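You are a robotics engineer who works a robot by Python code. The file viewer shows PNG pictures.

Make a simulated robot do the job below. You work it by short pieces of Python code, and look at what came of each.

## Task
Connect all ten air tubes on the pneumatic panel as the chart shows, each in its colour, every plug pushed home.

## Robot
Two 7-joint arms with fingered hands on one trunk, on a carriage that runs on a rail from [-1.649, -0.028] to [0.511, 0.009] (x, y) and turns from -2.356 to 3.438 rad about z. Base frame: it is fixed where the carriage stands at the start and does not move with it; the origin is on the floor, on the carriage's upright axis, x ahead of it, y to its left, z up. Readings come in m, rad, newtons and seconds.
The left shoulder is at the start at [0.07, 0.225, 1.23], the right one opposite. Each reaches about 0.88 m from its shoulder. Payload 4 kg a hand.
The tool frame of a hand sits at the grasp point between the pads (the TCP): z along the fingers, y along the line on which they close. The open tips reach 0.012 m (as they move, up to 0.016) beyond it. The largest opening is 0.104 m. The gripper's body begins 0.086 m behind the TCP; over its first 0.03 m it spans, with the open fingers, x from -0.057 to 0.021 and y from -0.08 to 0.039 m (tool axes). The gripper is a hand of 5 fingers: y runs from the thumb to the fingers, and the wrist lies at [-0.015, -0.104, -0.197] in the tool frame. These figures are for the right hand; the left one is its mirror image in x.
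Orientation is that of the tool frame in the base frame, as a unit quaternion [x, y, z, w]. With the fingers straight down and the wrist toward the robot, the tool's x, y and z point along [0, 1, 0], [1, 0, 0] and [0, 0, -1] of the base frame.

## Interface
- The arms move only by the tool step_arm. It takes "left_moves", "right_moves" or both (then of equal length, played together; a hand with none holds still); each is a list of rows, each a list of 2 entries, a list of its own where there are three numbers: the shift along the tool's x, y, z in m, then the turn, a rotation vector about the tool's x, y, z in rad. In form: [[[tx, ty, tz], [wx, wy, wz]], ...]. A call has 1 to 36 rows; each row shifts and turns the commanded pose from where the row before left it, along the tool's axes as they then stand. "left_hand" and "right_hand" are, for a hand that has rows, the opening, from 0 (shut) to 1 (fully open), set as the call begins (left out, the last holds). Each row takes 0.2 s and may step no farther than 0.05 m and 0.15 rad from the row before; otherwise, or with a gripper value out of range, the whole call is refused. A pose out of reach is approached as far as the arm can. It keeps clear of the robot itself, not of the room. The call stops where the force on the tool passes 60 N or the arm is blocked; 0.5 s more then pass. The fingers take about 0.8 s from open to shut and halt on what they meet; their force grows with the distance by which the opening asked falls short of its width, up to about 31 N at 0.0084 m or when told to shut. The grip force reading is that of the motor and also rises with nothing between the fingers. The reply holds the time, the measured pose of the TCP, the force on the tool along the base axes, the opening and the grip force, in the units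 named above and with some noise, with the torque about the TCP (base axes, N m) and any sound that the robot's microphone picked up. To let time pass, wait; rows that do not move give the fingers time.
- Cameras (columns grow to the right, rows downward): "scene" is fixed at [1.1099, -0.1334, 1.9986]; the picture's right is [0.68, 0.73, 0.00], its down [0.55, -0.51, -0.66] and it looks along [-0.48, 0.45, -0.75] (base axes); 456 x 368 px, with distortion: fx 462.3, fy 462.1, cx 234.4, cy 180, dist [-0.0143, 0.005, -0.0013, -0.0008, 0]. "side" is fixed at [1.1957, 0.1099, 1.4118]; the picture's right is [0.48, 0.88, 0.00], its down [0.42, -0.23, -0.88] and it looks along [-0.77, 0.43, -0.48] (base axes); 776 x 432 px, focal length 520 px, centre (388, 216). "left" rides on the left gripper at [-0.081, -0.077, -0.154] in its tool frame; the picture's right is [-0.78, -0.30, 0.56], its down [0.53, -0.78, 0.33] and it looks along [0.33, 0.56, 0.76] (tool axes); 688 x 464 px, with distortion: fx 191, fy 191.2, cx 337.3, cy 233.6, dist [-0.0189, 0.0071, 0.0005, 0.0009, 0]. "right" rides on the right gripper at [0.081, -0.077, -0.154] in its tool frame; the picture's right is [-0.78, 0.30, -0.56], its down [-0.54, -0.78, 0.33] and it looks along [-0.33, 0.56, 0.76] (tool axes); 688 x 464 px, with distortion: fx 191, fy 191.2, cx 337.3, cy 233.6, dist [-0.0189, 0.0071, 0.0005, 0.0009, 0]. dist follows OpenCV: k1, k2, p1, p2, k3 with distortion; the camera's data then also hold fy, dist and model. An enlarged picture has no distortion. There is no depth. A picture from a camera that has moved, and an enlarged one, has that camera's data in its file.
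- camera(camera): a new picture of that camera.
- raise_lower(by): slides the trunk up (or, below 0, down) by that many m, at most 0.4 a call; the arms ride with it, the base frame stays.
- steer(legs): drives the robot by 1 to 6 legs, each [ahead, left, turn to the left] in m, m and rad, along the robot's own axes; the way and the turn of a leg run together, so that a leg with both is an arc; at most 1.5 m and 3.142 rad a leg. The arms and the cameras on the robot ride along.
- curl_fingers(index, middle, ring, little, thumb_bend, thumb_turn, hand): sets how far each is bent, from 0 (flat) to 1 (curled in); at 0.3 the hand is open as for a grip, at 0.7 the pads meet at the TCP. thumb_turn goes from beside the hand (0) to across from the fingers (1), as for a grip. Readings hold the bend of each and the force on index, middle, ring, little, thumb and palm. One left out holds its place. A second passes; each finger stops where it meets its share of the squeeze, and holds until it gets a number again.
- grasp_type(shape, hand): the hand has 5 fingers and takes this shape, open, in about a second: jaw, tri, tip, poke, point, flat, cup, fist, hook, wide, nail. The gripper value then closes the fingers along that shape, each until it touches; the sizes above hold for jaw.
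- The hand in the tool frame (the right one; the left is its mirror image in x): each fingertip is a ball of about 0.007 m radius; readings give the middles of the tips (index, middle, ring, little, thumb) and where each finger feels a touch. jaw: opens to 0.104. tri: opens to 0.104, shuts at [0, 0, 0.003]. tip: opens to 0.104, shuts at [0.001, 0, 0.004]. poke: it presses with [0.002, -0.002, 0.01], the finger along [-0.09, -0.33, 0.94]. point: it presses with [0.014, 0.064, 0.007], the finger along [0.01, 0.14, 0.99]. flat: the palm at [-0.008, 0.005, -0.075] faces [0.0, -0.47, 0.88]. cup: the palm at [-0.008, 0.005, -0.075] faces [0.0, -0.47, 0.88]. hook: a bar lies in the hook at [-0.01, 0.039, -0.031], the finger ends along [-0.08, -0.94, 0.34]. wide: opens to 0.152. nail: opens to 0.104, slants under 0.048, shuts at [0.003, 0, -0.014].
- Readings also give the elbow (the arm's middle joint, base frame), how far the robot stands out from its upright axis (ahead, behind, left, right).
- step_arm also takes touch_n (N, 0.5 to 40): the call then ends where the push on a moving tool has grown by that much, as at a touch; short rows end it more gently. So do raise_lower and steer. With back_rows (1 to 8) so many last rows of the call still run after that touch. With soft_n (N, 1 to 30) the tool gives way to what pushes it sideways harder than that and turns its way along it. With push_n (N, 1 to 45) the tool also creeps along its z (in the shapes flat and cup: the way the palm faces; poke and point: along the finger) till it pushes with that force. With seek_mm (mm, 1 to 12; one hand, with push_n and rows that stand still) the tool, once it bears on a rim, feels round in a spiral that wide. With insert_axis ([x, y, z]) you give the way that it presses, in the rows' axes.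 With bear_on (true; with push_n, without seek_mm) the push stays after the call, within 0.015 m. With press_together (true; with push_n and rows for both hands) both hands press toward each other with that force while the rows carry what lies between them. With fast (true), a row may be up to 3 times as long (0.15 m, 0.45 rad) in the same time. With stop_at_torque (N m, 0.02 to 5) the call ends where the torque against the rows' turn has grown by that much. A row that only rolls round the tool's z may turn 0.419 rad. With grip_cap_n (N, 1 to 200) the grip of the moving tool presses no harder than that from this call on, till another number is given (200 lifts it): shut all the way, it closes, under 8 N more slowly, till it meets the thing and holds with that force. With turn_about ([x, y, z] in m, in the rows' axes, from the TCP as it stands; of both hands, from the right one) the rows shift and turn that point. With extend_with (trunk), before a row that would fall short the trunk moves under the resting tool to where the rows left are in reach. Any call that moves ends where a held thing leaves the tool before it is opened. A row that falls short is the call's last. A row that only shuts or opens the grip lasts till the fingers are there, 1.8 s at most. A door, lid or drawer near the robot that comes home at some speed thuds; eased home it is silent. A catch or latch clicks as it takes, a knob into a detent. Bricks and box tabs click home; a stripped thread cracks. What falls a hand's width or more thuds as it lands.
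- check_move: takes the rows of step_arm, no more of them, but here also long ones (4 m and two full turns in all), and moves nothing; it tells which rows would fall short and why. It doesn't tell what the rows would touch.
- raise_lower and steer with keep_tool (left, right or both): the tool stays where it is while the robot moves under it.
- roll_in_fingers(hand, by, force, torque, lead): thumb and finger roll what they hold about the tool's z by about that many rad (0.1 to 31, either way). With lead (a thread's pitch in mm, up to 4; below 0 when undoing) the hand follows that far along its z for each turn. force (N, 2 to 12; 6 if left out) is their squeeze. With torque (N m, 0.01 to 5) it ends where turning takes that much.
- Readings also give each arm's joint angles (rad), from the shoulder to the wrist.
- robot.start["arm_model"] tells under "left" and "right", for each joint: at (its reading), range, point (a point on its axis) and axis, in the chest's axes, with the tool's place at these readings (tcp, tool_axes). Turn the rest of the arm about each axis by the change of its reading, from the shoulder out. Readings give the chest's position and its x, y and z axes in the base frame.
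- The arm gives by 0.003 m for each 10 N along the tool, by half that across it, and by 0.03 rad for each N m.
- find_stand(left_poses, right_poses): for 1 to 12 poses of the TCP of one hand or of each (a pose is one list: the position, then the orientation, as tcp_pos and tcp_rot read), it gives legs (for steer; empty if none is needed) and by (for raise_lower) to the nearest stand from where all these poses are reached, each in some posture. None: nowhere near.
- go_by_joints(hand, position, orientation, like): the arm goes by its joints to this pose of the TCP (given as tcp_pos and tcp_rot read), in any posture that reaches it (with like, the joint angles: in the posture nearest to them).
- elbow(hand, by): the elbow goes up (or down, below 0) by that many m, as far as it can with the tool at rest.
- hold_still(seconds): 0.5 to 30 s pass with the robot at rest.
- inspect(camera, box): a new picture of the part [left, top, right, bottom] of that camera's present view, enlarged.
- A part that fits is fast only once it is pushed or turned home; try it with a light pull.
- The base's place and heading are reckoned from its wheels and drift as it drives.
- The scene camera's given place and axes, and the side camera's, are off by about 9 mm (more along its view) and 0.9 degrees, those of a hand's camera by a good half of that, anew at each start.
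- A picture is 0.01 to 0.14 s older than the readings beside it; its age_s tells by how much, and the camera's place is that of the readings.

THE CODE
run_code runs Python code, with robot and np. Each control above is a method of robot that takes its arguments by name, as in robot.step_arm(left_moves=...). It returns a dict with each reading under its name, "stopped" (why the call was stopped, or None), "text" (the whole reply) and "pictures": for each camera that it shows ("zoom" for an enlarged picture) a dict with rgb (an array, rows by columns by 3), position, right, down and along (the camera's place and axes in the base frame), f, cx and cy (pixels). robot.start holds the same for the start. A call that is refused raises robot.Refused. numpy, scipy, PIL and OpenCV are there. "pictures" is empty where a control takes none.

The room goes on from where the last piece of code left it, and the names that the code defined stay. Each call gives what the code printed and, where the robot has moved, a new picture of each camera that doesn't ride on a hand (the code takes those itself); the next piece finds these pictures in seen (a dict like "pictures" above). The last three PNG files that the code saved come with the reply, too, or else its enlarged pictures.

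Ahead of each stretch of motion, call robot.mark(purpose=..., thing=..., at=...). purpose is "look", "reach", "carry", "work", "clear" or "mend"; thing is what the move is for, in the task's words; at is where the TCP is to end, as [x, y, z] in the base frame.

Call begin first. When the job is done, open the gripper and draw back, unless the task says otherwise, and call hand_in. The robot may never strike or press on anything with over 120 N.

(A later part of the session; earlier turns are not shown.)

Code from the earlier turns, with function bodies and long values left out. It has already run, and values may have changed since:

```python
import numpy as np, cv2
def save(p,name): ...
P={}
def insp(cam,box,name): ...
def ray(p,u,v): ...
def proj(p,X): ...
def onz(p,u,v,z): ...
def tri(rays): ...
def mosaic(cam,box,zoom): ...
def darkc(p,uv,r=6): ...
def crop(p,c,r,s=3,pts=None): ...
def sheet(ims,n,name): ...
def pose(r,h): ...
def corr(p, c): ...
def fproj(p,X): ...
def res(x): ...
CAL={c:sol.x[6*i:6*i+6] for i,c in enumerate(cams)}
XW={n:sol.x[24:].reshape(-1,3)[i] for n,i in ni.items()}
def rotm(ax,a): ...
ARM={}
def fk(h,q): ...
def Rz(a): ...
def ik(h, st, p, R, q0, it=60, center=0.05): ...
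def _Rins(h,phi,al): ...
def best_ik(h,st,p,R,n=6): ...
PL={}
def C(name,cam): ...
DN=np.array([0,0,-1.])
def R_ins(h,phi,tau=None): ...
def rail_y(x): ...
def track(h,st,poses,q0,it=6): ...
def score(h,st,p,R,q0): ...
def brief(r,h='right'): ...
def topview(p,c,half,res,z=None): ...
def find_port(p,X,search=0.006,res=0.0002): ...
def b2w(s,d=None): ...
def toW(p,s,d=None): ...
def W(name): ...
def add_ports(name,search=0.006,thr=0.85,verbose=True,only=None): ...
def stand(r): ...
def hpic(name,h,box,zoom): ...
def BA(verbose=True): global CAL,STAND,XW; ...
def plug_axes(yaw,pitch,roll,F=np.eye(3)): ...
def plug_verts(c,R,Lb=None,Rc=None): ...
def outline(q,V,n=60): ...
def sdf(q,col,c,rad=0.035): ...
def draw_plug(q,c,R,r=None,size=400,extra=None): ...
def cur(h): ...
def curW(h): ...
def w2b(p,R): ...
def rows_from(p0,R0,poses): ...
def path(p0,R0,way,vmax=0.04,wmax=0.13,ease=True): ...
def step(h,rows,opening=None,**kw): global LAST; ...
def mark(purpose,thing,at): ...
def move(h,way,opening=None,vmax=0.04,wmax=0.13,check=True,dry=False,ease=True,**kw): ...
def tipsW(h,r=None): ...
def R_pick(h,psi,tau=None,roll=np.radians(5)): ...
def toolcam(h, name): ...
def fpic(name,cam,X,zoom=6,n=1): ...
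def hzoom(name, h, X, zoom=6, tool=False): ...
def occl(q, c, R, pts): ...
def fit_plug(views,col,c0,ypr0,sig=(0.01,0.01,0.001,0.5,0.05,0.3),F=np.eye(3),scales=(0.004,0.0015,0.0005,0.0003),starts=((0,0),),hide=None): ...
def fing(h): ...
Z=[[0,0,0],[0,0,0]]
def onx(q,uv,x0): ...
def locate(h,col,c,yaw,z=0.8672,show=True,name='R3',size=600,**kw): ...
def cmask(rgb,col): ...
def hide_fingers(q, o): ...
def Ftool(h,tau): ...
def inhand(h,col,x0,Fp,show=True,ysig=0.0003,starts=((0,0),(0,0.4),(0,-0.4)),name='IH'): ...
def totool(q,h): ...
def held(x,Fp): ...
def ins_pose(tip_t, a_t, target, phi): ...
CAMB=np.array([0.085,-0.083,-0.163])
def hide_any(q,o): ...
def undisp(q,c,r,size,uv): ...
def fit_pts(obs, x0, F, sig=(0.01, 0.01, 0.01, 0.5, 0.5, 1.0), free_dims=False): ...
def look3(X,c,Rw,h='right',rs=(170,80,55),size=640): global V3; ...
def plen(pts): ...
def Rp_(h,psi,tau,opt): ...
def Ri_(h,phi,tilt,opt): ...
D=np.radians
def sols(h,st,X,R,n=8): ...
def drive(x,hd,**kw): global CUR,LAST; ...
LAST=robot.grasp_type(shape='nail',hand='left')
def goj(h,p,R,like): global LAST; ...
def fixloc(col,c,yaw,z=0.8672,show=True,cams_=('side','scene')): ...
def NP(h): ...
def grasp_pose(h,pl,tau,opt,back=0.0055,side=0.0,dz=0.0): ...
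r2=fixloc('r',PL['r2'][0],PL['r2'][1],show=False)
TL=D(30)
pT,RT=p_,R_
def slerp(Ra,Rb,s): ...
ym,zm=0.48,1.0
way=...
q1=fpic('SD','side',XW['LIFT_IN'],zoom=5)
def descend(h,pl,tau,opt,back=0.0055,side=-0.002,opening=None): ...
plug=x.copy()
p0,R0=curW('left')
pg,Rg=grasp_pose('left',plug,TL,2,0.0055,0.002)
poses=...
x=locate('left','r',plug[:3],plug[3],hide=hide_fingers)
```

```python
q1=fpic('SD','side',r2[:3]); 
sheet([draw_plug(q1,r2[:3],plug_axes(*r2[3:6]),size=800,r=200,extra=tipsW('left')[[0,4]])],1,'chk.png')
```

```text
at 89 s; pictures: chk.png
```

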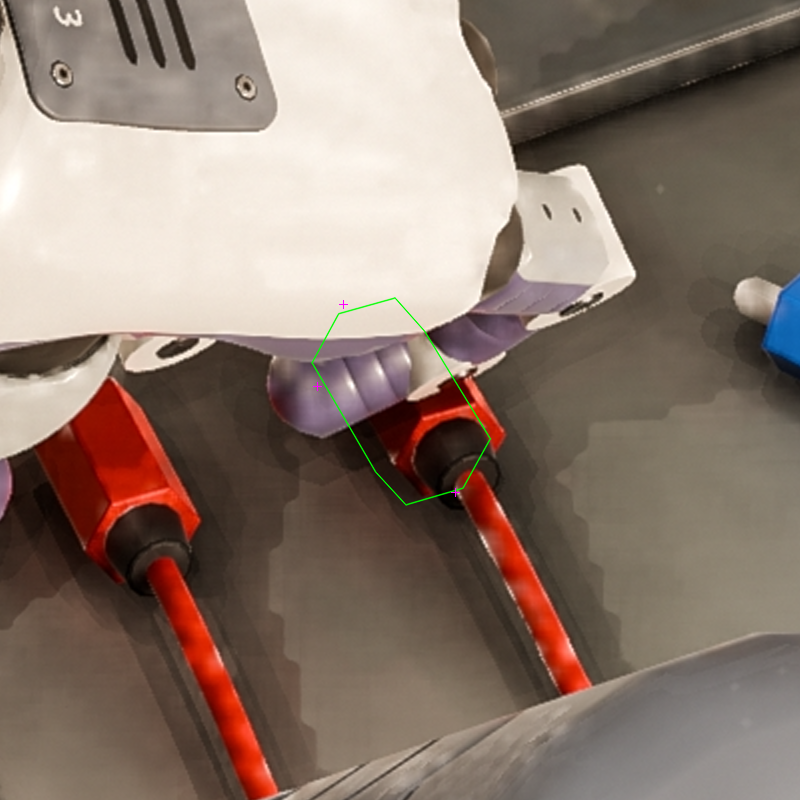

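```python
p0,R0=curW('left'); yv=R0[:,1].copy(); yv[2]=0
poses=[(p0+yv*y+[0,0,z],Rg) for y,z in ((-0.004,0.0005),(-0.010,0),(-0.0155,-0.0012),(-0.0175,-0.0015),(-0.0175,-0.0015),(-0.0135,-0.002),(-0.0115,-0.003))]
r=step('left',rows_from(p0,R0,poses),opening=0.26); fing('left')
x=locate('left','r',plug[:3]-yv*0.006,plug[3],hide=hide_fingers)
```

```text
t 90.4 stopped None | pos [0.5925, 0.3377, 0.8628] F [0.7, -0.4, 0.1] T [0.02, 0.01, 0.05] open 0.0286 grip 0.0
   q [1.052, -0.019, -2.129, 1.658, 0.712, -1.92, 2.082] elbow [0.4482, 0.4176, 1.1836] chest [0.5023, 0.0081, 1.3603] base [0.5041, 0.0011, 1.181]
    ["left joints allow a turn about the tool's z of: [4.014, -1.047]", 'stops so far: 1, the hardest at 72 N']
   tips [-0.0024, 0.021, -0.0147] [-0.002, -0.0223, -0.0153] ff [0.0, 0.0, 0.0, 0.0, 0.0, 0.1] tipsW [[0.6037, 0.3573, 0.8743], [0.5994, 0.3142, 0.8751]]
plug [ 0.5987  0.3424  0.8672  3.0168  0.0012 -0.0438] yaw 172.8 err 0.00031
at 90 s; pictures: scene, side, chk.png
```

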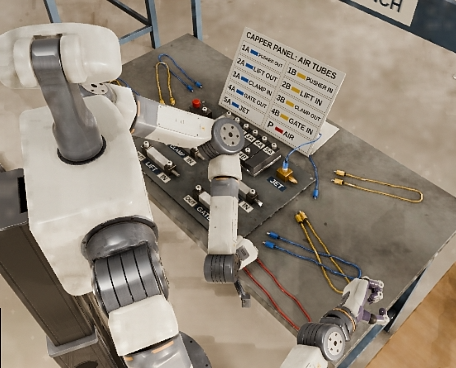

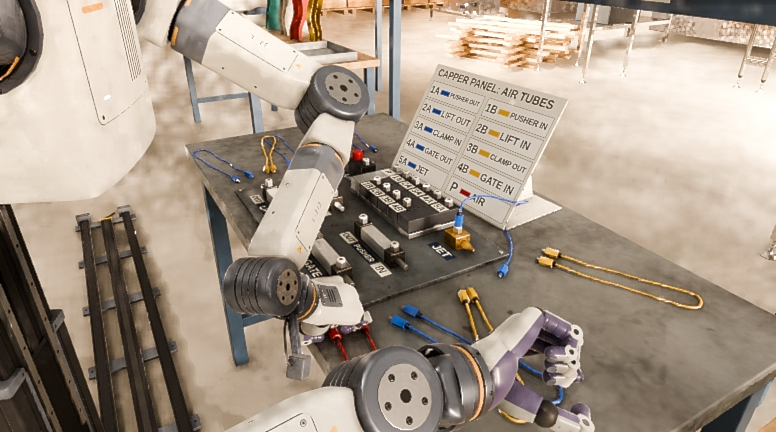

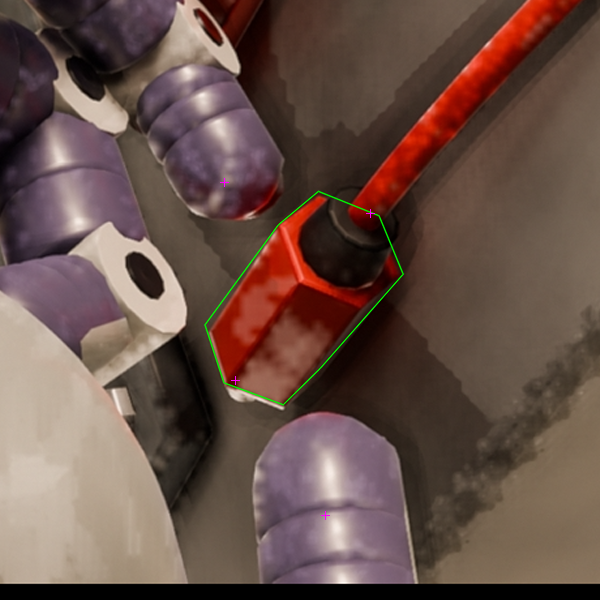

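```python
plug=x.copy()
p0,R0=curW('left')
poses=[(p0+yv*y+[0.0005,0,z],Rg) for y,z in ((0.001,-0.002),(0.001,-0.005),(0.001,-0.008),(0.001,-0.011))]
r=step('left',rows_from(p0,R0,poses),touch_n=4); fing('left')
def shut(h,cap=5):
    p0,R0=curW(h); step(h,[Z]*5,opening=0,grip_cap_n=cap,push_n=3,insert_axis=[float(v) for v in R0.T@DN]); fing(h)
if tipsW('left')[[0,4],2].max()<0.8725: shut('left')
q2=hzoom('R3','left',np.array([0,0,-0.012]),tool=True); save(q2,'a.png')
```

```text
t 91.8 stopped stopped in row 4 (left hand): the force on the tool changed by as much as was asked; the commanded pose now lies on the row's line, as far along as the tool got | pos [0.5928, 0.3404, 0.8571] F [0.7, 0.1, 1.7] T [0.03, 0.0, -0.02] open 0.0279 grip 0.1
   q [1.04, -0.024, -2.131, 1.628, 0.712, -1.916, 2.073] elbow [0.452, 0.4151, 1.1782] chest [0.5022, 0.0079, 1.3602] base [0.5041, 0.0011, 1.181]
    ['left_touch: [[-0.0055, 0.0168, -0.0072], -, -, -, -]', "left joints allow a turn about the tool's z of: [4.014, -1.047]", 'stops so far: 1, the hardest at 72 N', "stopped in row 4 (left hand): the force on the tool changed by as much as was asked; the commanded pose now lies on the row's line, as far along as the tool got"]
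   tips [-0.0024, 0.021, -0.0147] [-0.002, -0.0223, -0.0153] ff [1.3, 0.0, 0.0, 0.0, 0.0, 0.0] tipsW [[0.6039, 0.3601, 0.8685], [0.5999, 0.317, 0.8694]]
t 94.2 stopped None | pos [0.5934, 0.3395, 0.8576] F [-0.5, -0.4, 5.4] T [-0.02, -0.05, -0.01] open 0.0104 grip 5.4
   q [1.04, -0.024, -2.129, 1.63, 0.712, -1.916, 2.073] elbow [0.452, 0.4151, 1.1782] chest [0.5028, 0.0071, 1.3601] base [0.5041, 0.0011, 1.181]
    ['left_touch: [[-0.0049, 0.0039, -0.0112], -, -, -, [-0.004, -0.0116, -0.0125]]', "left joints allow a turn about the tool's z of: [4.014, -1.047]", 'stops so far: 1, the hardest at 72 N']
   tips [-0.0036, 0.0089, -0.0144] [-0.0024, -0.0163, -0.0144] ff [7.6, 0.0, 0.0, 0.1, 6.7, 0.0] tipsW [[0.6043, 0.3471, 0.8682], [0.601, 0.3221, 0.8689]]
at 94 s; pictures: scene, side, a.png
```

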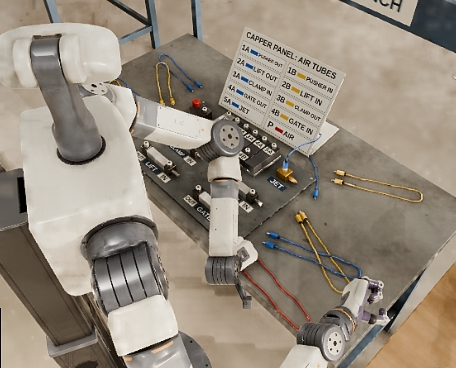

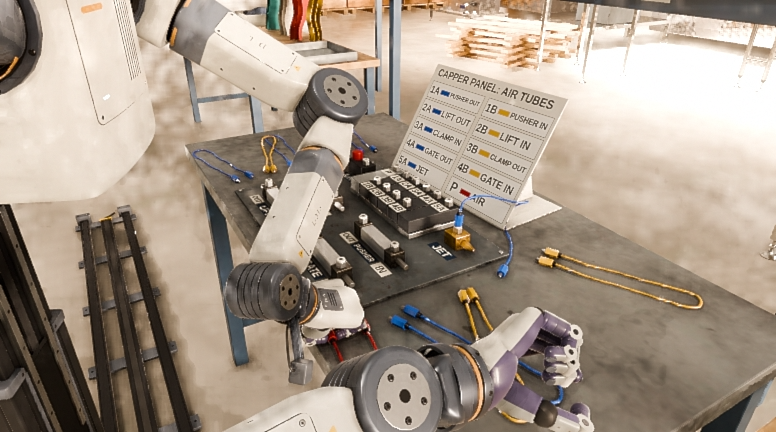

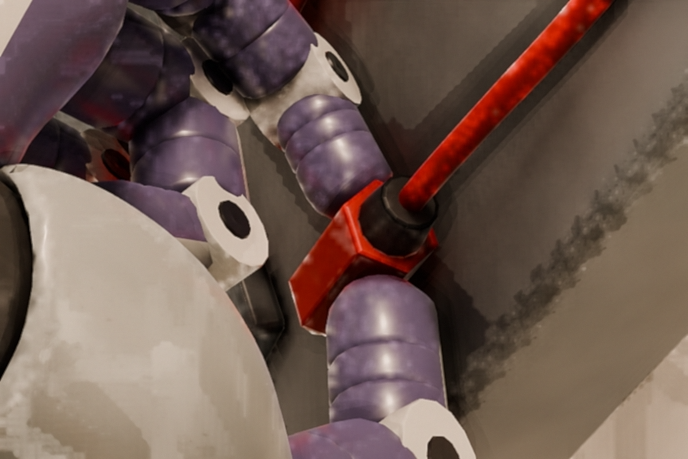

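```python
p0,R0=curW('left')
Rw_=rotm([0,1,0],-D(25))@R0; print(Rw_[:,2],R0[:,2])
pw=np.array([0.37,0.385,0.98])
way=[(p0+[0,0,0.03],R0),(np.array([0.54,0.36,0.96]),slerp(R0,Rw_,0.3)),(pw,Rw_)]
print(move('left',way,dry=True,vmax=0.03))
```

```text
[-0.0905  0.0426 -0.995 ] [-0.5026  0.0426 -0.8635]
12 rows; check: left hand would fall short: row 10, 11, 12 (row 10: joint 4 at its end (1 is at the shoulder); short by 0.012 m and 0.017 rad; the last pose is in reach with the trunk moved by 0.05 m; with extend_with the robot looks for a place from which the rows are in reach)
left fingertips at the last pose, as now bent (base frame): [[0.375, 0.393, 0.992], [0.366, 0.379, 1.035], [0.349, 0.378, 1.043], [0.339, 0.378, 1.049], [0.371, 0.369, 0.993]]
False
at 94 s; pictures: scene, side
```

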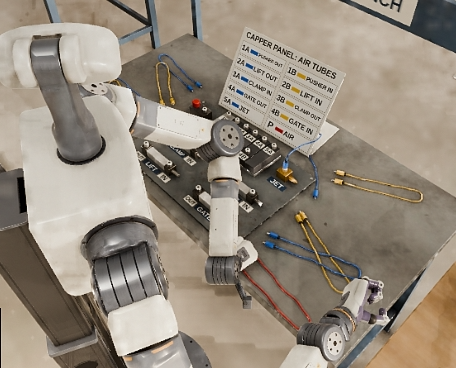

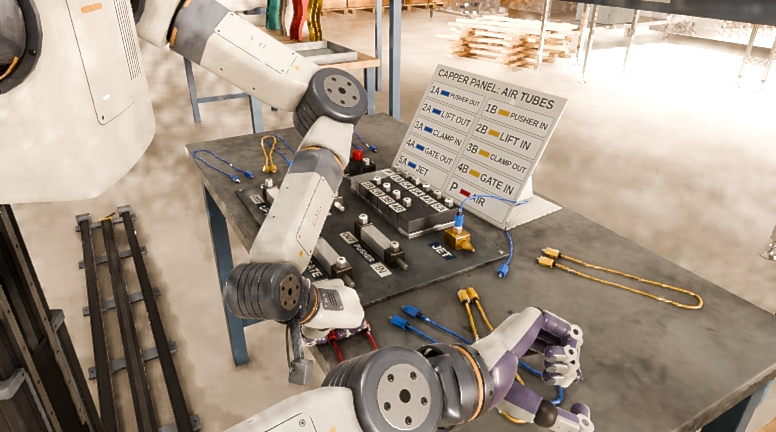

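```python
for pw in ([0.40,0.40,0.955],[0.39,0.42,0.96],[0.39,0.45,0.96]):
    pw=np.array(pw); way=[(p0+[0,0,0.03],R0),(np.array([0.55,0.355,0.95]),slerp(R0,Rw_,0.3)),(pw,Rw_)]
    if 'every row' in robot.check_move(left_moves=path(p0,R0,way,0.03)[1])['text']: break
print(pw)
mark('carry','red tube, plug for P (waits for the other end)',pw)
r=move('left',way,vmax=0.03); fing('left')
q2=hzoom('IH','left',np.array([0,0,-0.012]),tool=True); save(q2,'a.png')
P['t1']=mosaic('side',[250,230,450,432],4); save(P['t1'],'b.png')
```

```text
[0.4   0.4   0.955]
t 96.8 stopped None | pos [0.4013, 0.4011, 0.9538] F [0.7, 0.4, -0.3] T [0.04, 0.0, -0.02] open 0.0097 grip 3.3
   q [1.293, 0.923, -2.335, 2.449, 0.103, -1.62, 2.18] elbow [0.155, 0.4486, 1.2908] chest [0.5033, 0.0083, 1.3635] base [0.5041, 0.0011, 1.181]
    ['left_touch: [[-0.0036, 0.0036, -0.0113], -, -, -, [-0.0034, -0.0115, -0.0116]]', "left joints allow a turn about the tool's z of: [1.222, -0.873]", 'stops so far: 1, the hardest at 72 N']
   tips [-0.0045, 0.0083, -0.0141] [-0.0015, -0.017, -0.015] ff [3.5, 0.0, 0.0, 0.1, 3.5, 0.0] tipsW [[0.4074, 0.4079, 0.9678], [0.4025, 0.3829, 0.9679]]
at 97 s; pictures: scene, side, a.png, b.png
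```

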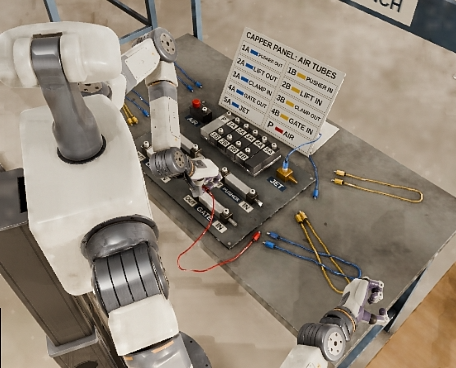

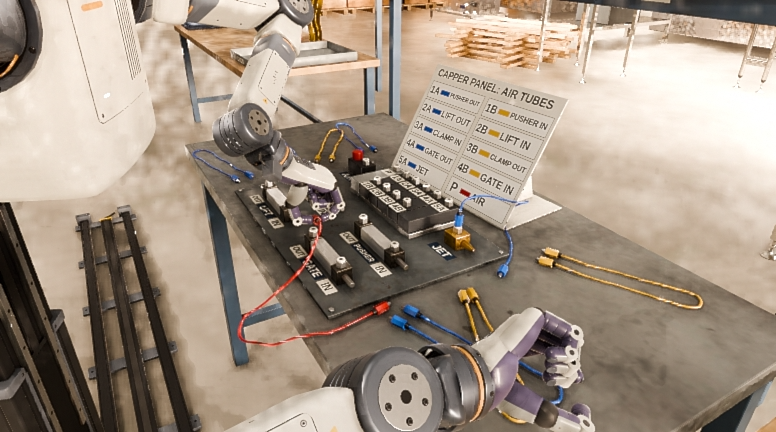

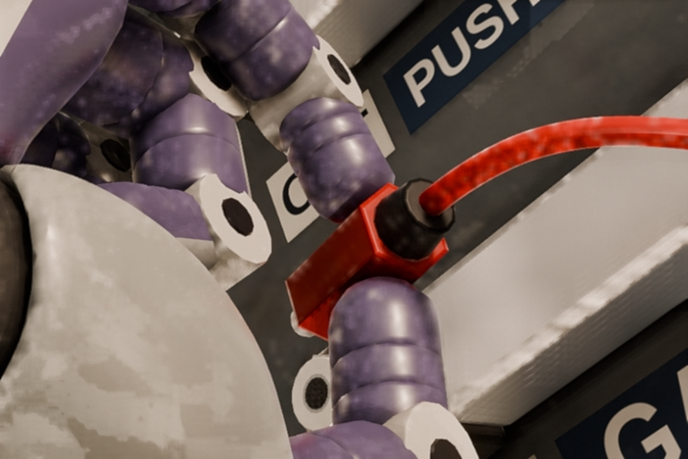

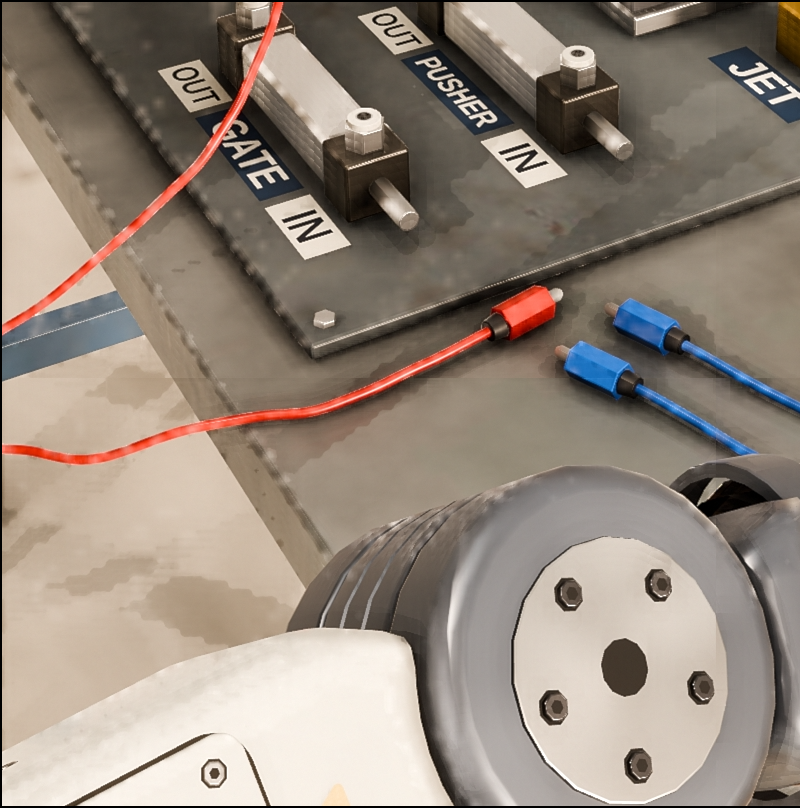

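```python
def from2(col,cam,p,uv_tip,uv_boot,z=0.8672):
    q=corr(P[p],CAL[cam]); t=onz(q,*uv_tip,z); b=onz(q,*uv_boot,z); a=t-b; a/=np.linalg.norm(a); return t-a*0.0216,np.arctan2(a[1],a[0])
c,yw=from2('r','side','t1',(563,293),(488,331)); plug=fixloc('r',c,yw)
a=corr(P['SCENE'],CAL['scene']); print('panel corners',onz(a,716,953,0.866),onz(a,1238,535,0.866),onz(a,55,357,0.866))
TR=D(25); p_,R_=grasp_pose('right',plug,TR,2,dz=0.05)
print(move('right',[(p_,R_)],dry=True))
for t in sols('right',stand(LAST),plug[:3],R_)[:4]: print(round(t[0],2),t[1].round(2),t[2][3].round(2))
print('cam',p_+R_@CAMB,'wrist',p_+R_@[-0.015,-0.104,-0.197])
```

```text
plug [0.5755 0.4372 0.8672 1.7938 0.0007 0.0184] yaw 102.8 err 0.00033
panel corners [0.5537 0.3517 0.866 ] [0.5465 0.7402 0.866 ] [-0.0047  0.3408  0.866 ]
13 rows; check: every row is in reach
right fingertips at the last pose, as now bent (base frame): [[0.555, 0.428, 0.918], [0.581, 0.428, 0.953], [0.581, 0.441, 0.967], [0.58, 0.448, 0.977], [0.597, 0.437, 0.919]]
True
0.7 [ 0.93  0.3  -1.69  1.43 -1.65  0.55  1.74] [0.91 0.2  1.16]
0.68 [ 0.66  0.28 -1.3   1.43 -1.89  0.82  1.66] [0.89 0.15 1.1 ]
0.67 [ 0.62  0.27 -1.25  1.43 -1.92  0.85  1.64] [0.88 0.15 1.1 ]
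0.62 [ 0.52  0.22 -1.08  1.43 -2.02  0.96  1.58] [0.86 0.13 1.08]
cam [0.6877 0.3152 1.0164] wrist [0.6914 0.3942 1.0894]
at 97 s; pictures: scene, side, chk.png
```

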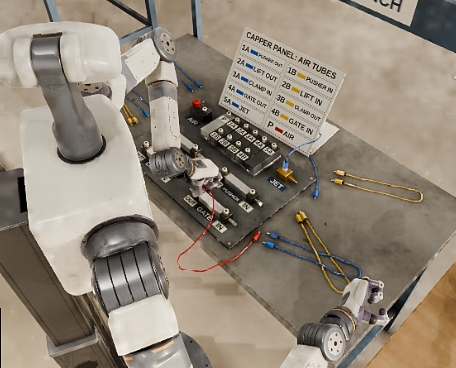

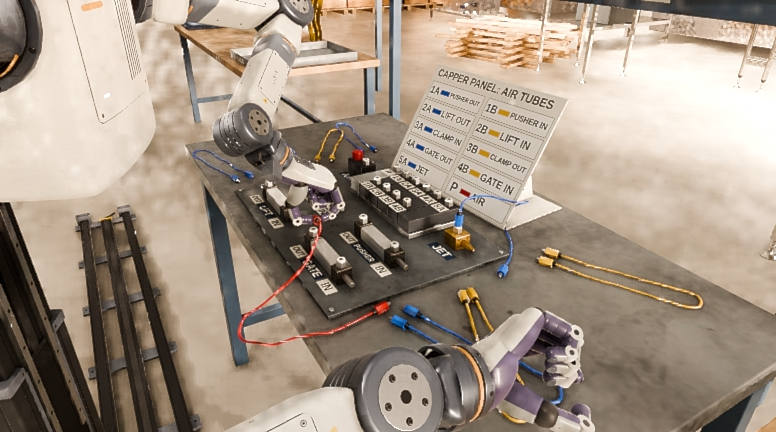

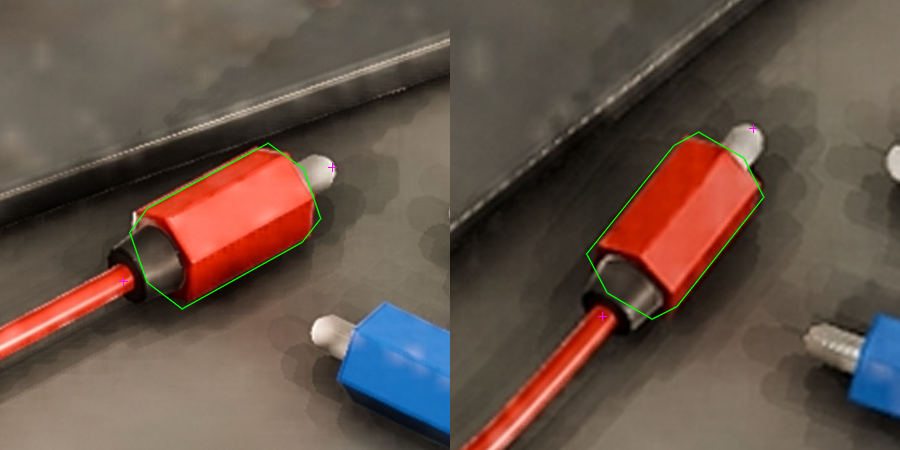

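```python
plug[3]=D(100)
a=np.array([np.cos(plug[3]),np.sin(plug[3]),0]); bootc=plug[:3]-a*0.0175
Rb=Rp_('right',D(93),TR,2); pb=bootc-Rb@NP('right')
mark('mend','red tube: slide its second plug off the panel edge',bootc)
p0,R0=curW('right')
r=move('right',[(pb+[0.06,0,0.09],slerp(R0,Rb,0.9)),(pb+[0,0,0.022],Rb)],opening=0.22); fing('right')
x=locate('right','r',plug[:3],plug[3],hide=hide_fingers)
```

```text
t 100.2 stopped None | pos [0.5768, 0.4287, 0.8771] F [0.3, -0.1, 0.5] T [-0.03, 0.01, 0.0] open 0.0227 grip 0.0
   q [0.667, 0.363, -1.353, 1.627, 1.019, -0.754, -1.086] elbow [0.906, 0.1397, 1.1072] chest [0.5026, 0.0083, 1.3597] base [0.5041, 0.0011, 1.181]
    ['left_touch: [[-0.0044, 0.0031, -0.0109], -, -, -, [-0.004, -0.0105, -0.0125]]', "right joints allow a turn about the tool's z of: [1.396, -3.142]", 'stops so far: 1, the hardest at 72 N']
   tips [0.0032, 0.0179, -0.0139] [0.0023, -0.0185, -0.0152] ff [0.0, 0.0, 0.1, 0.1, 0.0, 0.0] tipsW [[0.5591, 0.4185, 0.8883], [0.5955, 0.4207, 0.8899]]
plug [0.5786 0.4359 0.8672 1.8342 0.0009 0.0147] yaw 105.1 err 0.00042
at 100 s; pictures: scene, side, chk.png
```

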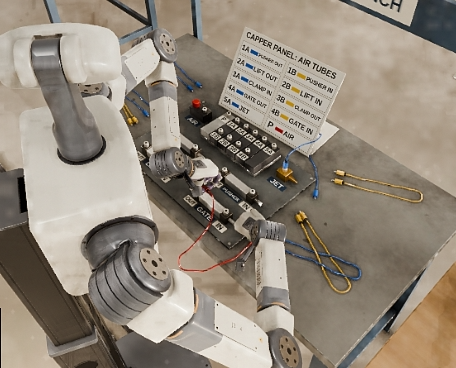

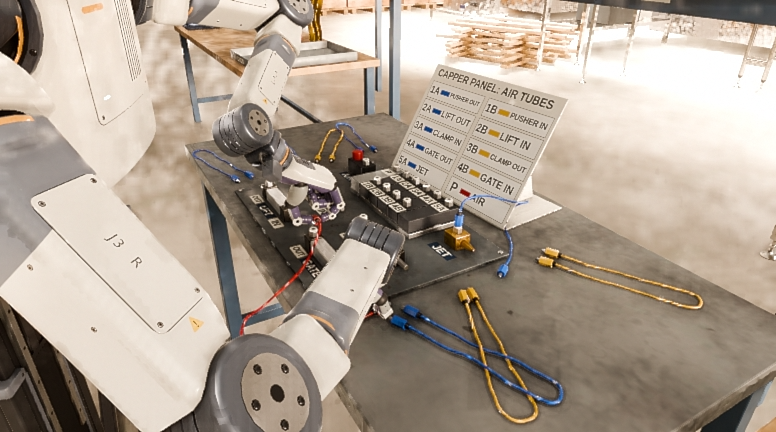

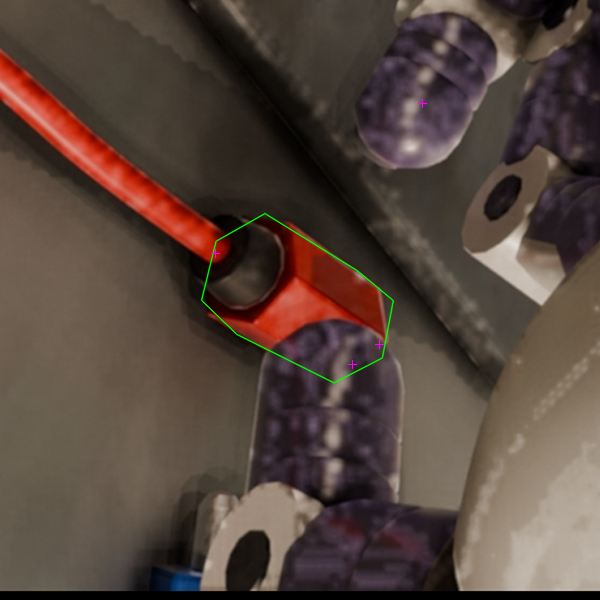

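```python
p0,R0=curW('right')
poses=[(p0+[dx,0,z],Rb) for dx,z in ((0.003,-0.004),(0.005,-0.009),(0.005,-0.013),(0.005,-0.017),(0.005,-0.021),(0.005,-0.024))]
r=step('right',rows_from(p0,R0,poses),touch_n=4); fing('right')
if tipsW('right')[[0,4],2].max()<0.8745:
    r=step('right',[Z]*4,opening=0,grip_cap_n=4); fing('right')
q2=hzoom('R3','right',np.array([0,0,-0.012]),tool=True); save(q2,'a.png')
```

```text
t 102.0 stopped stopped in row 6 (right hand): the force on the tool changed by as much as was asked; the commanded pose now lies on the row's line, as far along as the tool got | pos [0.5826, 0.4281, 0.8605] F [1.7, 0.4, 1.3] T [-0.03, 0.04, 0.0] open 0.0232 grip 0.0
   q [0.651, 0.365, -1.36, 1.587, 1.045, -0.719, -1.136] elbow [0.9068, 0.1339, 1.1052] chest [0.5027, 0.0081, 1.3597] base [0.5041, 0.0011, 1.181]
    ['left_touch: [[-0.0036, 0.004, -0.0111], -, -, -, [-0.0043, -0.0106, -0.012]]', 'right_touch: [[0.0049, 0.0289, -0.0103], -, -, -, -]', "right joints allow a turn about the tool's z of: [1.396, -3.142]", 'stops so far: 1, the hardest at 72 N', "stopped in row 6 (right hand): the force on the tool changed by as much as was asked; the commanded pose now lies on the row's line, as far along as the tool got"]
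   tips [0.0015, 0.0195, -0.0142] [0.0023, -0.0185, -0.0152] ff [1.7, 0.0, 0.1, 0.0, 0.0, 0.0] tipsW [[0.5633, 0.4192, 0.8728], [0.6013, 0.4202, 0.8732]]
t 103.8 stopped None | pos [0.583, 0.4264, 0.861] F [0.1, -1.5, 0.6] T [0.01, -0.02, 0.0] open 0.0055 grip 3.8
   q [0.653, 0.365, -1.36, 1.585, 1.044, -0.719, -1.136] elbow [0.9068, 0.1339, 1.1052] chest [0.5025, 0.0084, 1.3597] base [0.5041, 0.0011, 1.181]
    ['left_touch: [[-0.0049, 0.0038, -0.0111], -, -, -, [-0.0041, -0.0109, -0.0122]]', 'right_touch: [[0.001, 0.0019, -0.0083], -, -, -, [0.002, -0.0071, -0.01]]', "right joints allow a turn about the tool's z of: [1.396, -3.142]", 'stops so far: 1, the hardest at 72 N']
   tips [0.0039, 0.0081, -0.014] [0.003, -0.0132, -0.0143] ff [3.1, 0.1, 0.0, 0.0, 2.8, 0.0] tipsW [[0.5752, 0.4161, 0.872], [0.5964, 0.4179, 0.8727]]
at 104 s; pictures: scene, side, a.png
```

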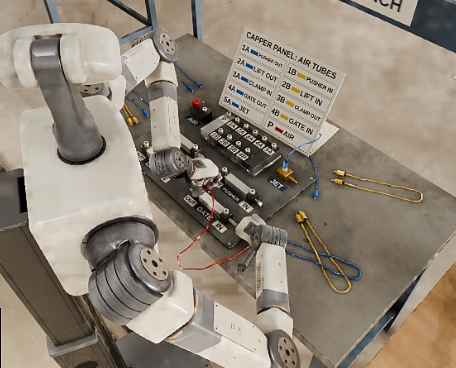

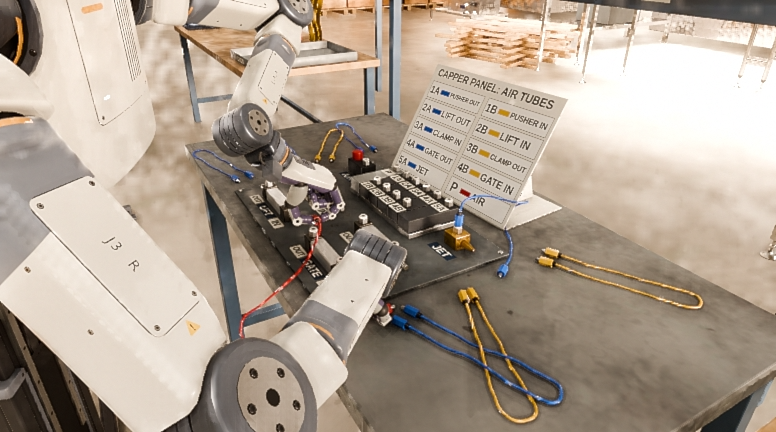

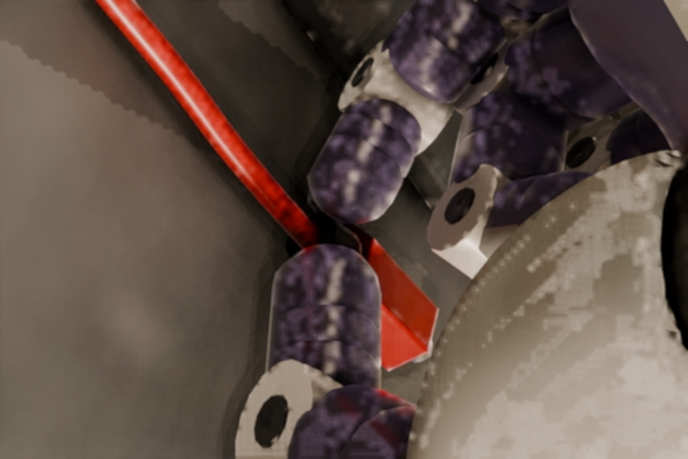

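```python
p0,R0=curW('right')
r=move('right',[(p0+[0.004,-0.02,0],R0),(p0+[0.012,-0.038,0],R0)],vmax=0.012); fing('right')
p0,R0=curW('right')
r=step('right',rows_from(p0,R0,[(p0+[0.003,0,0.001],R0),(p0+[0.005,0.002,0.003],R0),(p0+[0.005,0.006,0.004],R0)]),opening=0.32); fing('right')
x=locate('right','r',np.array([0.598,0.396,0.8672]),D(90),hide=hide_fingers)
```

```text
t 105.4 stopped None | pos [0.593, 0.3912, 0.861] F [0.2, 0.5, 3.9] T [-0.01, -0.01, 0.03] open 0.003 grip 3.9
   q [0.6, 0.454, -1.365, 1.712, 0.972, -0.714, -1.08] elbow [0.9265, 0.1054, 1.1015] chest [0.5024, 0.0082, 1.3597] base [0.5041, 0.0011, 1.181]
    ['left_touch: [[-0.0038, 0.0039, -0.011], -, -, -, [-0.0041, -0.0115, -0.0122]]', 'right_touch: [[0.0021, 0.0016, -0.0085], -, -, -, [-0.0011, -0.0074, -0.0064]]', "right joints allow a turn about the tool's z of: [1.396, -3.316]", 'stops so far: 1, the hardest at 72 N']
   tips [0.0046, 0.0056, -0.0139] [0.0022, -0.0118, -0.0146] ff [3.6, 0.0, 0.0, 0.0, 3.2, 0.1] tipsW [[0.5877, 0.3804, 0.8716], [0.605, 0.3832, 0.8733]]
t 106.5 stopped None | pos [0.5985, 0.3976, 0.8635] F [0.4, -0.6, 0.0] T [0.02, 0.01, 0.0] open 0.0331 grip 0.1
   q [0.618, 0.459, -1.361, 1.705, 1.004, -0.717, -1.098] elbow [0.9314, 0.1118, 1.108] chest [0.5025, 0.0084, 1.3597] base [0.504, 0.0011, 1.181]
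    ['left_touch: [[-0.0049, 0.0035, -0.011], -, -, -, [-0.0041, -0.0108, -0.0121]]', "right joints allow a turn about the tool's z of: [1.396, -3.491]", 'stops so far: 1, the hardest at 72 N']
   tips [0.0024, 0.0233, -0.0137] [0.0018, -0.024, -0.0154] ff [0.0, 0.0, 0.0, 0.1, 0.1, 0.1] tipsW [[0.5754, 0.388, 0.8749], [0.6227, 0.3903, 0.8767]]
plug [0.6041 0.4052 0.8672 1.4203 0.0012 0.006 ] yaw 81.4 err 0.00023
at 107 s; pictures: scene, side, chk.png
```

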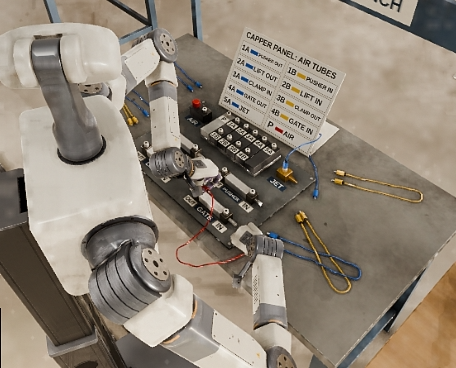

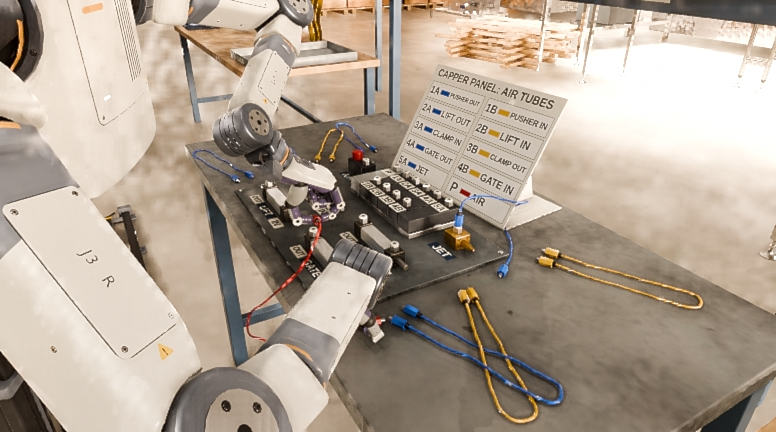

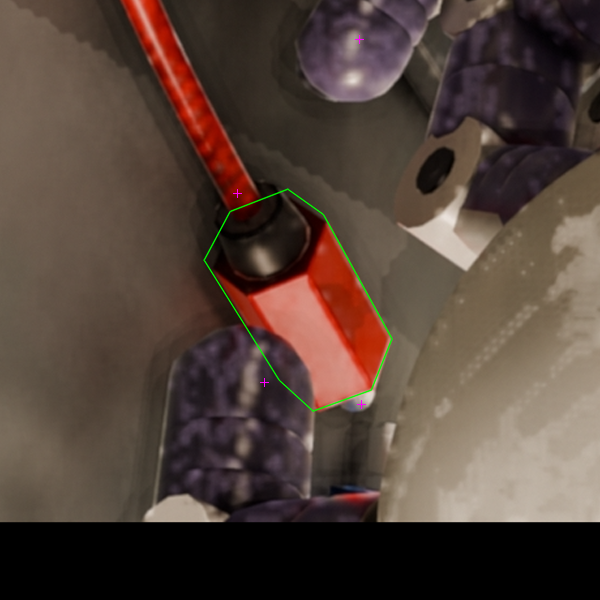

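```python
plug=x.copy(); plug[3]=D(79)
mark('reach','red tube, plug for AIR',plug[:3])
p0,R0=curW('right'); pg,Rg=grasp_pose('right',plug,TR,2,0.005,0.001)
poses=[(np.r_[p0[:2]+(pg[:2]-p0[:2])*s,p0[2]+(pg[2]-0.004-p0[2])*t],slerp(R0,Rg,s)) for s,t in ((0.5,0),(1,0.15),(1,0.45),(1,0.75),(1,1))]
r=step('right',rows_from(p0,R0,poses),opening=0.28,touch_n=4); fing('right')
x=locate('right','r',plug[:3],plug[3],hide=hide_fingers)
def relpinch(h,pl):
    m=tipsW(h)[[0,4]].mean(0)-pl[:3]; a=np.array([np.cos(pl[3]),np.sin(pl[3]),0]); y=curW(h)[1][:,1]
    print('pinch rel. to plug (mm): along',round(m@a*1e3,1),'side',round(m@y*1e3,1),'up',round(m[2]*1e3,1))
relpinch('right',x)
```

```text
t 108.3 stopped stopped in row 5 (right hand): the force on the tool changed by as much as was asked; the commanded pose now lies on the row's line, as far along as the tool got | pos [0.6026, 0.4076, 0.8565] F [0.7, -0.3, 2.4] T [-0.04, -0.01, -0.01] open 0.0291 grip 0.0
   q [0.492, 0.422, -1.258, 1.719, 0.677, -0.733, -0.771] elbow [0.9084, 0.0838, 1.0837] chest [0.5026, 0.0083, 1.3597] base [0.5041, 0.0011, 1.181]
    ['left_touch: [[-0.0036, 0.0041, -0.0113], -, -, -, [-0.0037, -0.0105, -0.0121]]', 'right_touch: [[0.0064, 0.0168, -0.0066], -, -, -, -]', "right joints allow a turn about the tool's z of: [1.222, -3.316]", 'stops so far: 1, the hardest at 72 N', "stopped in row 5 (right hand): the force on the tool changed by as much as was asked; the commanded pose now lies on the row's line, as far along as the tool got"]
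   tips [0.0017, 0.0213, -0.014] [0.0012, -0.0238, -0.0144] ff [1.9, 0.1, 0.1, 0.0, 0.1, 0.0] tipsW [[0.58, 0.4041, 0.8685], [0.6243, 0.3955, 0.869]]
plug [ 0.6019  0.4062  0.8672  1.4333  0.0012 -0.0111] yaw 82.1 err 0.00023
pinch rel. to plug (mm): along -6.3 side -1.5 up 1.6
at 108 s; pictures: scene, side, chk.png
```

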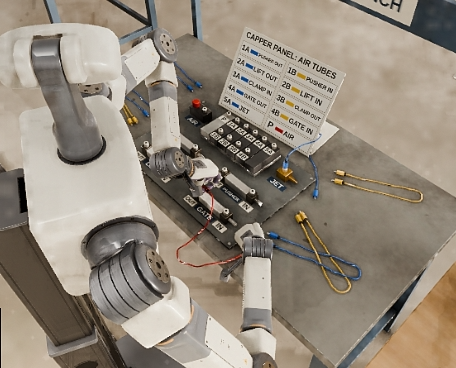

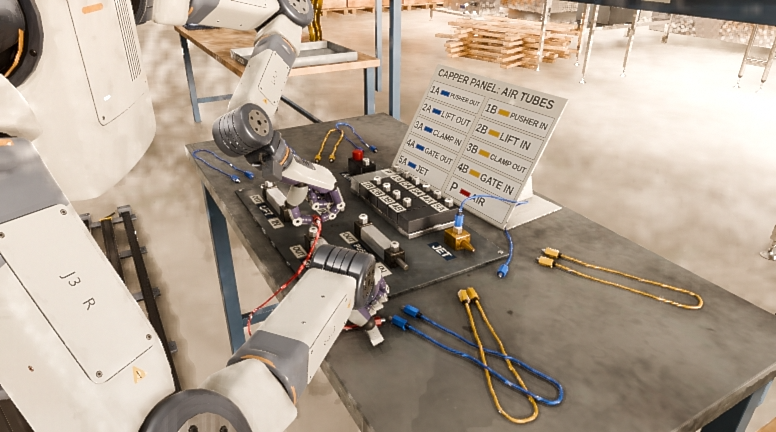

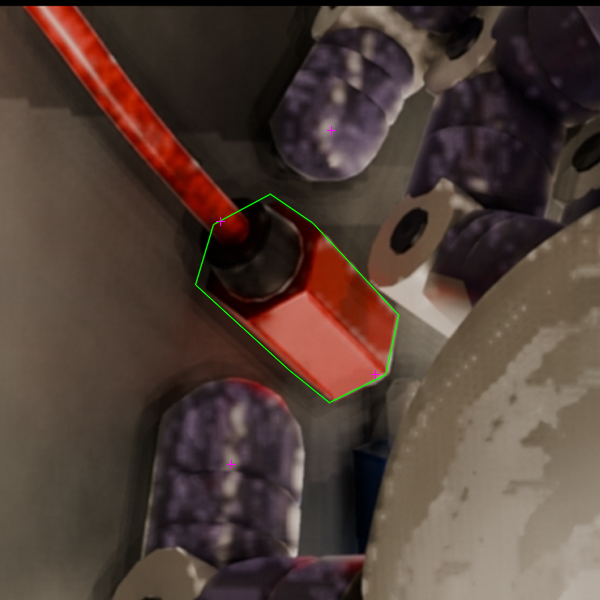

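```python
shut('right')
def ik(h,st,p,R,q0,it=60,center=0.05):
    Rc=Rz(st[3]);p=Rc.T@(p-np.array(st[:3]));R=Rc.T@R
    q=np.array(q0,float);rng=ARM[h]['rng'];mid=rng.mean(1);hw=(rng[:,1]-rng[:,0])/2
    for k in range(it):
        pc,Rc_,pts,axs=fk(h,q)
        e=np.r_[p-pc,0.3*cv2.Rodrigues(R@Rc_.T)[0].ravel()]
        J=np.vstack([np.cross(axs,pc-pts).T,0.3*axs.T]); u=(q-mid)/hw
        g=-center*u**3*4/hw*(k<it-6); free=np.ones(7)
        for _ in range(3):
            Jf=J*free; Ji=Jf.T@np.linalg.inv(Jf@Jf.T+1e-4*np.eye(6)); dq=Ji@e+(np.diag(free)-Ji@Jf)@g
            bad=((q>=rng[:,1]-1e-6)&(dq>0))|((q<=rng[:,0]+1e-6)&(dq<0))
            if not bad.any(): break
            free=free*~bad
        dq*=min(1,0.4/(np.abs(dq).max()+1e-12)); q=np.clip(q+dq,rng[:,0],rng[:,1])
    pc,Rc_,pts,axs=fk(h,q)
    err=np.linalg.norm(np.r_[p-pc,0.3*cv2.Rodrigues(R@Rc_.T)[0].ravel()])
    return q,err,np.minimum(q-rng[:,0],rng[:,1]-q).min(),(Rz(st[3])@pts.T).T+np.array(st[:3])
def sc(h,st,X,R,q0):
    q,e,m,pts=ik(h,st,X-R@NP(h),R,q0,it=30); return round(m if e<0.002 else -e*10,2)
for x_ in (0.08,0.15,0.22):
  for hd in (1.35,1.55,1.75):
    st=(x_,rail_y(x_),1.36,hd)
    print(x_,hd,'L>P',[sc('left',st,XW['P']+[0,0,0.018],Ri_('left',D(ph),D(48),2),[0.4,0.5,-0.7,1.6,-0.2,-0.9,2.1]) for ph in (30,60)],
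      'R>AIR',[sc('right',st,XW['AIR']+[0,0,0.018],Ri_('right',D(ph),D(48),2),[0.7,0.2,-0.9,1.2,0,-0.7,-2+4*1]) for ph in (130,160)],
      'picks',[sc('left',st,PL[k][0],Rp_('left',PL[k][1],D(25),1),[0.3,0.9,-0.5,1.5,1.2,-0.6,0.3]) for k in ('bC1','yC1','bD1','yD1','bE1')],
      'ins',[sc('left',st,XW[k]+[0,0,0.018],Ri_('left',D(125),D(55),1),[0.6,0.4,-1.1,1.6,-0.3,-1,0.1]) for k in ('1A','3A','LIFT_OUT','LIFT_IN','PUSHER_OUT')])
```

```text
t 110.7 stopped None | pos [0.6034, 0.4071, 0.8562] F [-0.7, -0.7, 2.9] T [-0.03, 0.05, 0.02] open 0.011 grip 5.6
   q [0.492, 0.426, -1.258, 1.721, 0.677, -0.735, -0.77] elbow [0.9075, 0.0862, 1.0809] chest [0.5025, 0.0081, 1.3597] base [0.5041, 0.0011, 1.181]
    ['left_touch: [[-0.004, 0.004, -0.0109], -, -, -, [-0.0042, -0.0111, -0.0121]]', 'right_touch: [[0.0059, 0.0069, -0.0113], -, -, -, [0.0034, -0.0093, -0.0127]]', "right joints allow a turn about the tool's z of: [1.222, -3.316]", 'stops so far: 1, the hardest at 72 N']
   tips [0.0037, 0.0122, -0.0141] [0.0029, -0.0143, -0.015] ff [6.7, 0.0, 0.0, 0.1, 5.3, 0.0] tipsW [[0.5894, 0.4, 0.8675], [0.6154, 0.3951, 0.8686]]
0.08 1.35 L>P [np.float64(0.61), np.float64(0.36)] R>AIR [np.float64(0.23), np.float64(0.42)] picks [np.float64(0.38), np.float64(0.7), np.float64(0.77), np.float64(1.19), np.float64(0.69)] ins [np.float64(0.44), np.float64(0.08), np.float64(0.48), np.float64(0.48), np.float64(0.11)]
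0.08 1.55 L>P [np.float64(0.39), np.float64(0.15)] R>AIR [np.float64(0.42), np.float64(0.65)] picks [np.float64(0.43), np.float64(0.8), np.float64(0.89), np.float64(0.95), np.float64(-0.04)] ins [np.float64(0.13), np.float64(-0.57), np.float64(0.58), np.float64(0.38), np.float64(-0.69)]
0.08 1.75 L>P [np.float64(0.11), np.float64(-0.33)] R>AIR [np.float64(0.59), np.float64(0.86)] picks [np.float64(0.52), np.float64(0.93), np.float64(0.92), np.float64(0.67), np.float64(-0.72)] ins [np.float64(-0.64), np.float64(-1.58), np.float64(0.61), np.float64(0.27), np.float64(-1.86)]
0.15 1.35 L>P [np.float64(0.75), np.float64(0.49)] R>AIR [np.float64(0.05), np.float64(0.25)] picks [np.float64(0.34), np.float64(0.78), np.float64(0.84), np.float64(1.11), np.float64(0.55)] ins [np.float64(0.63), np.float64(0.38), np.float64(0.37), np.float64(0.6), np.float64(0.33)]
0.15 1.55 L>P [np.float64(0.55), np.float64(0.32)] R>AIR [np.float64(0.27), np.float64(0.49)] picks [np.float64(0.45), np.float64(0.87), np.float64(0.94), np.float64(0.93), np.float64(-0.24)] ins [np.float64(0.37), np.float64(0.03), np.float64(0.45), np.float64(0.57), np.float64(0.14)]
0.15 1.75 L>P [np.float64(0.31), np.float64(0.08)] R>AIR [np.float64(0.45), np.float64(0.7)] picks [np.float64(0.52), np.float64(0.99), np.float64(1.01), np.float64(0.63), np.float64(-0.79)] ins [np.float64(0.04), np.float64(-0.78), np.float64(0.55), np.float64(0.46), np.float64(-0.29)]
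0.22 1.35 L>P [np.float64(0.91), np.float64(0.61)] R>AIR [np.float64(-0.65), np.float64(0.03)] picks [np.float64(0.24), np.float64(0.65), np.float64(0.95), np.float64(0.95), np.float64(0.09)] ins [np.float64(0.81), np.float64(0.58), np.float64(0.31), np.float64(0.46), np.float64(0.51)]
0.22 1.55 L>P [np.float64(0.71), np.float64(0.46)] R>AIR [np.float64(0.08), np.float64(0.31)] picks [np.float64(0.51), np.float64(0.98), np.float64(1.05), np.float64(0.75), np.float64(-0.47)] ins [np.float64(0.56), np.float64(0.31), np.float64(0.38), np.float64(0.55), np.float64(0.35)]
0.22 1.75 L>P [np.float64(0.47), np.float64(0.26)] R>AIR [np.float64(0.3), np.float64(0.54)] picks [np.float64(0.57), np.float64(1.1), np.float64(1.08), np.float64(0.32), np.float64(-0.95)] ins [np.float64(0.28), np.float64(-0.04), np.float64(0.46), np.float64(0.65), np.float64(0.18)]
at 111 s; pictures: scene, side
```

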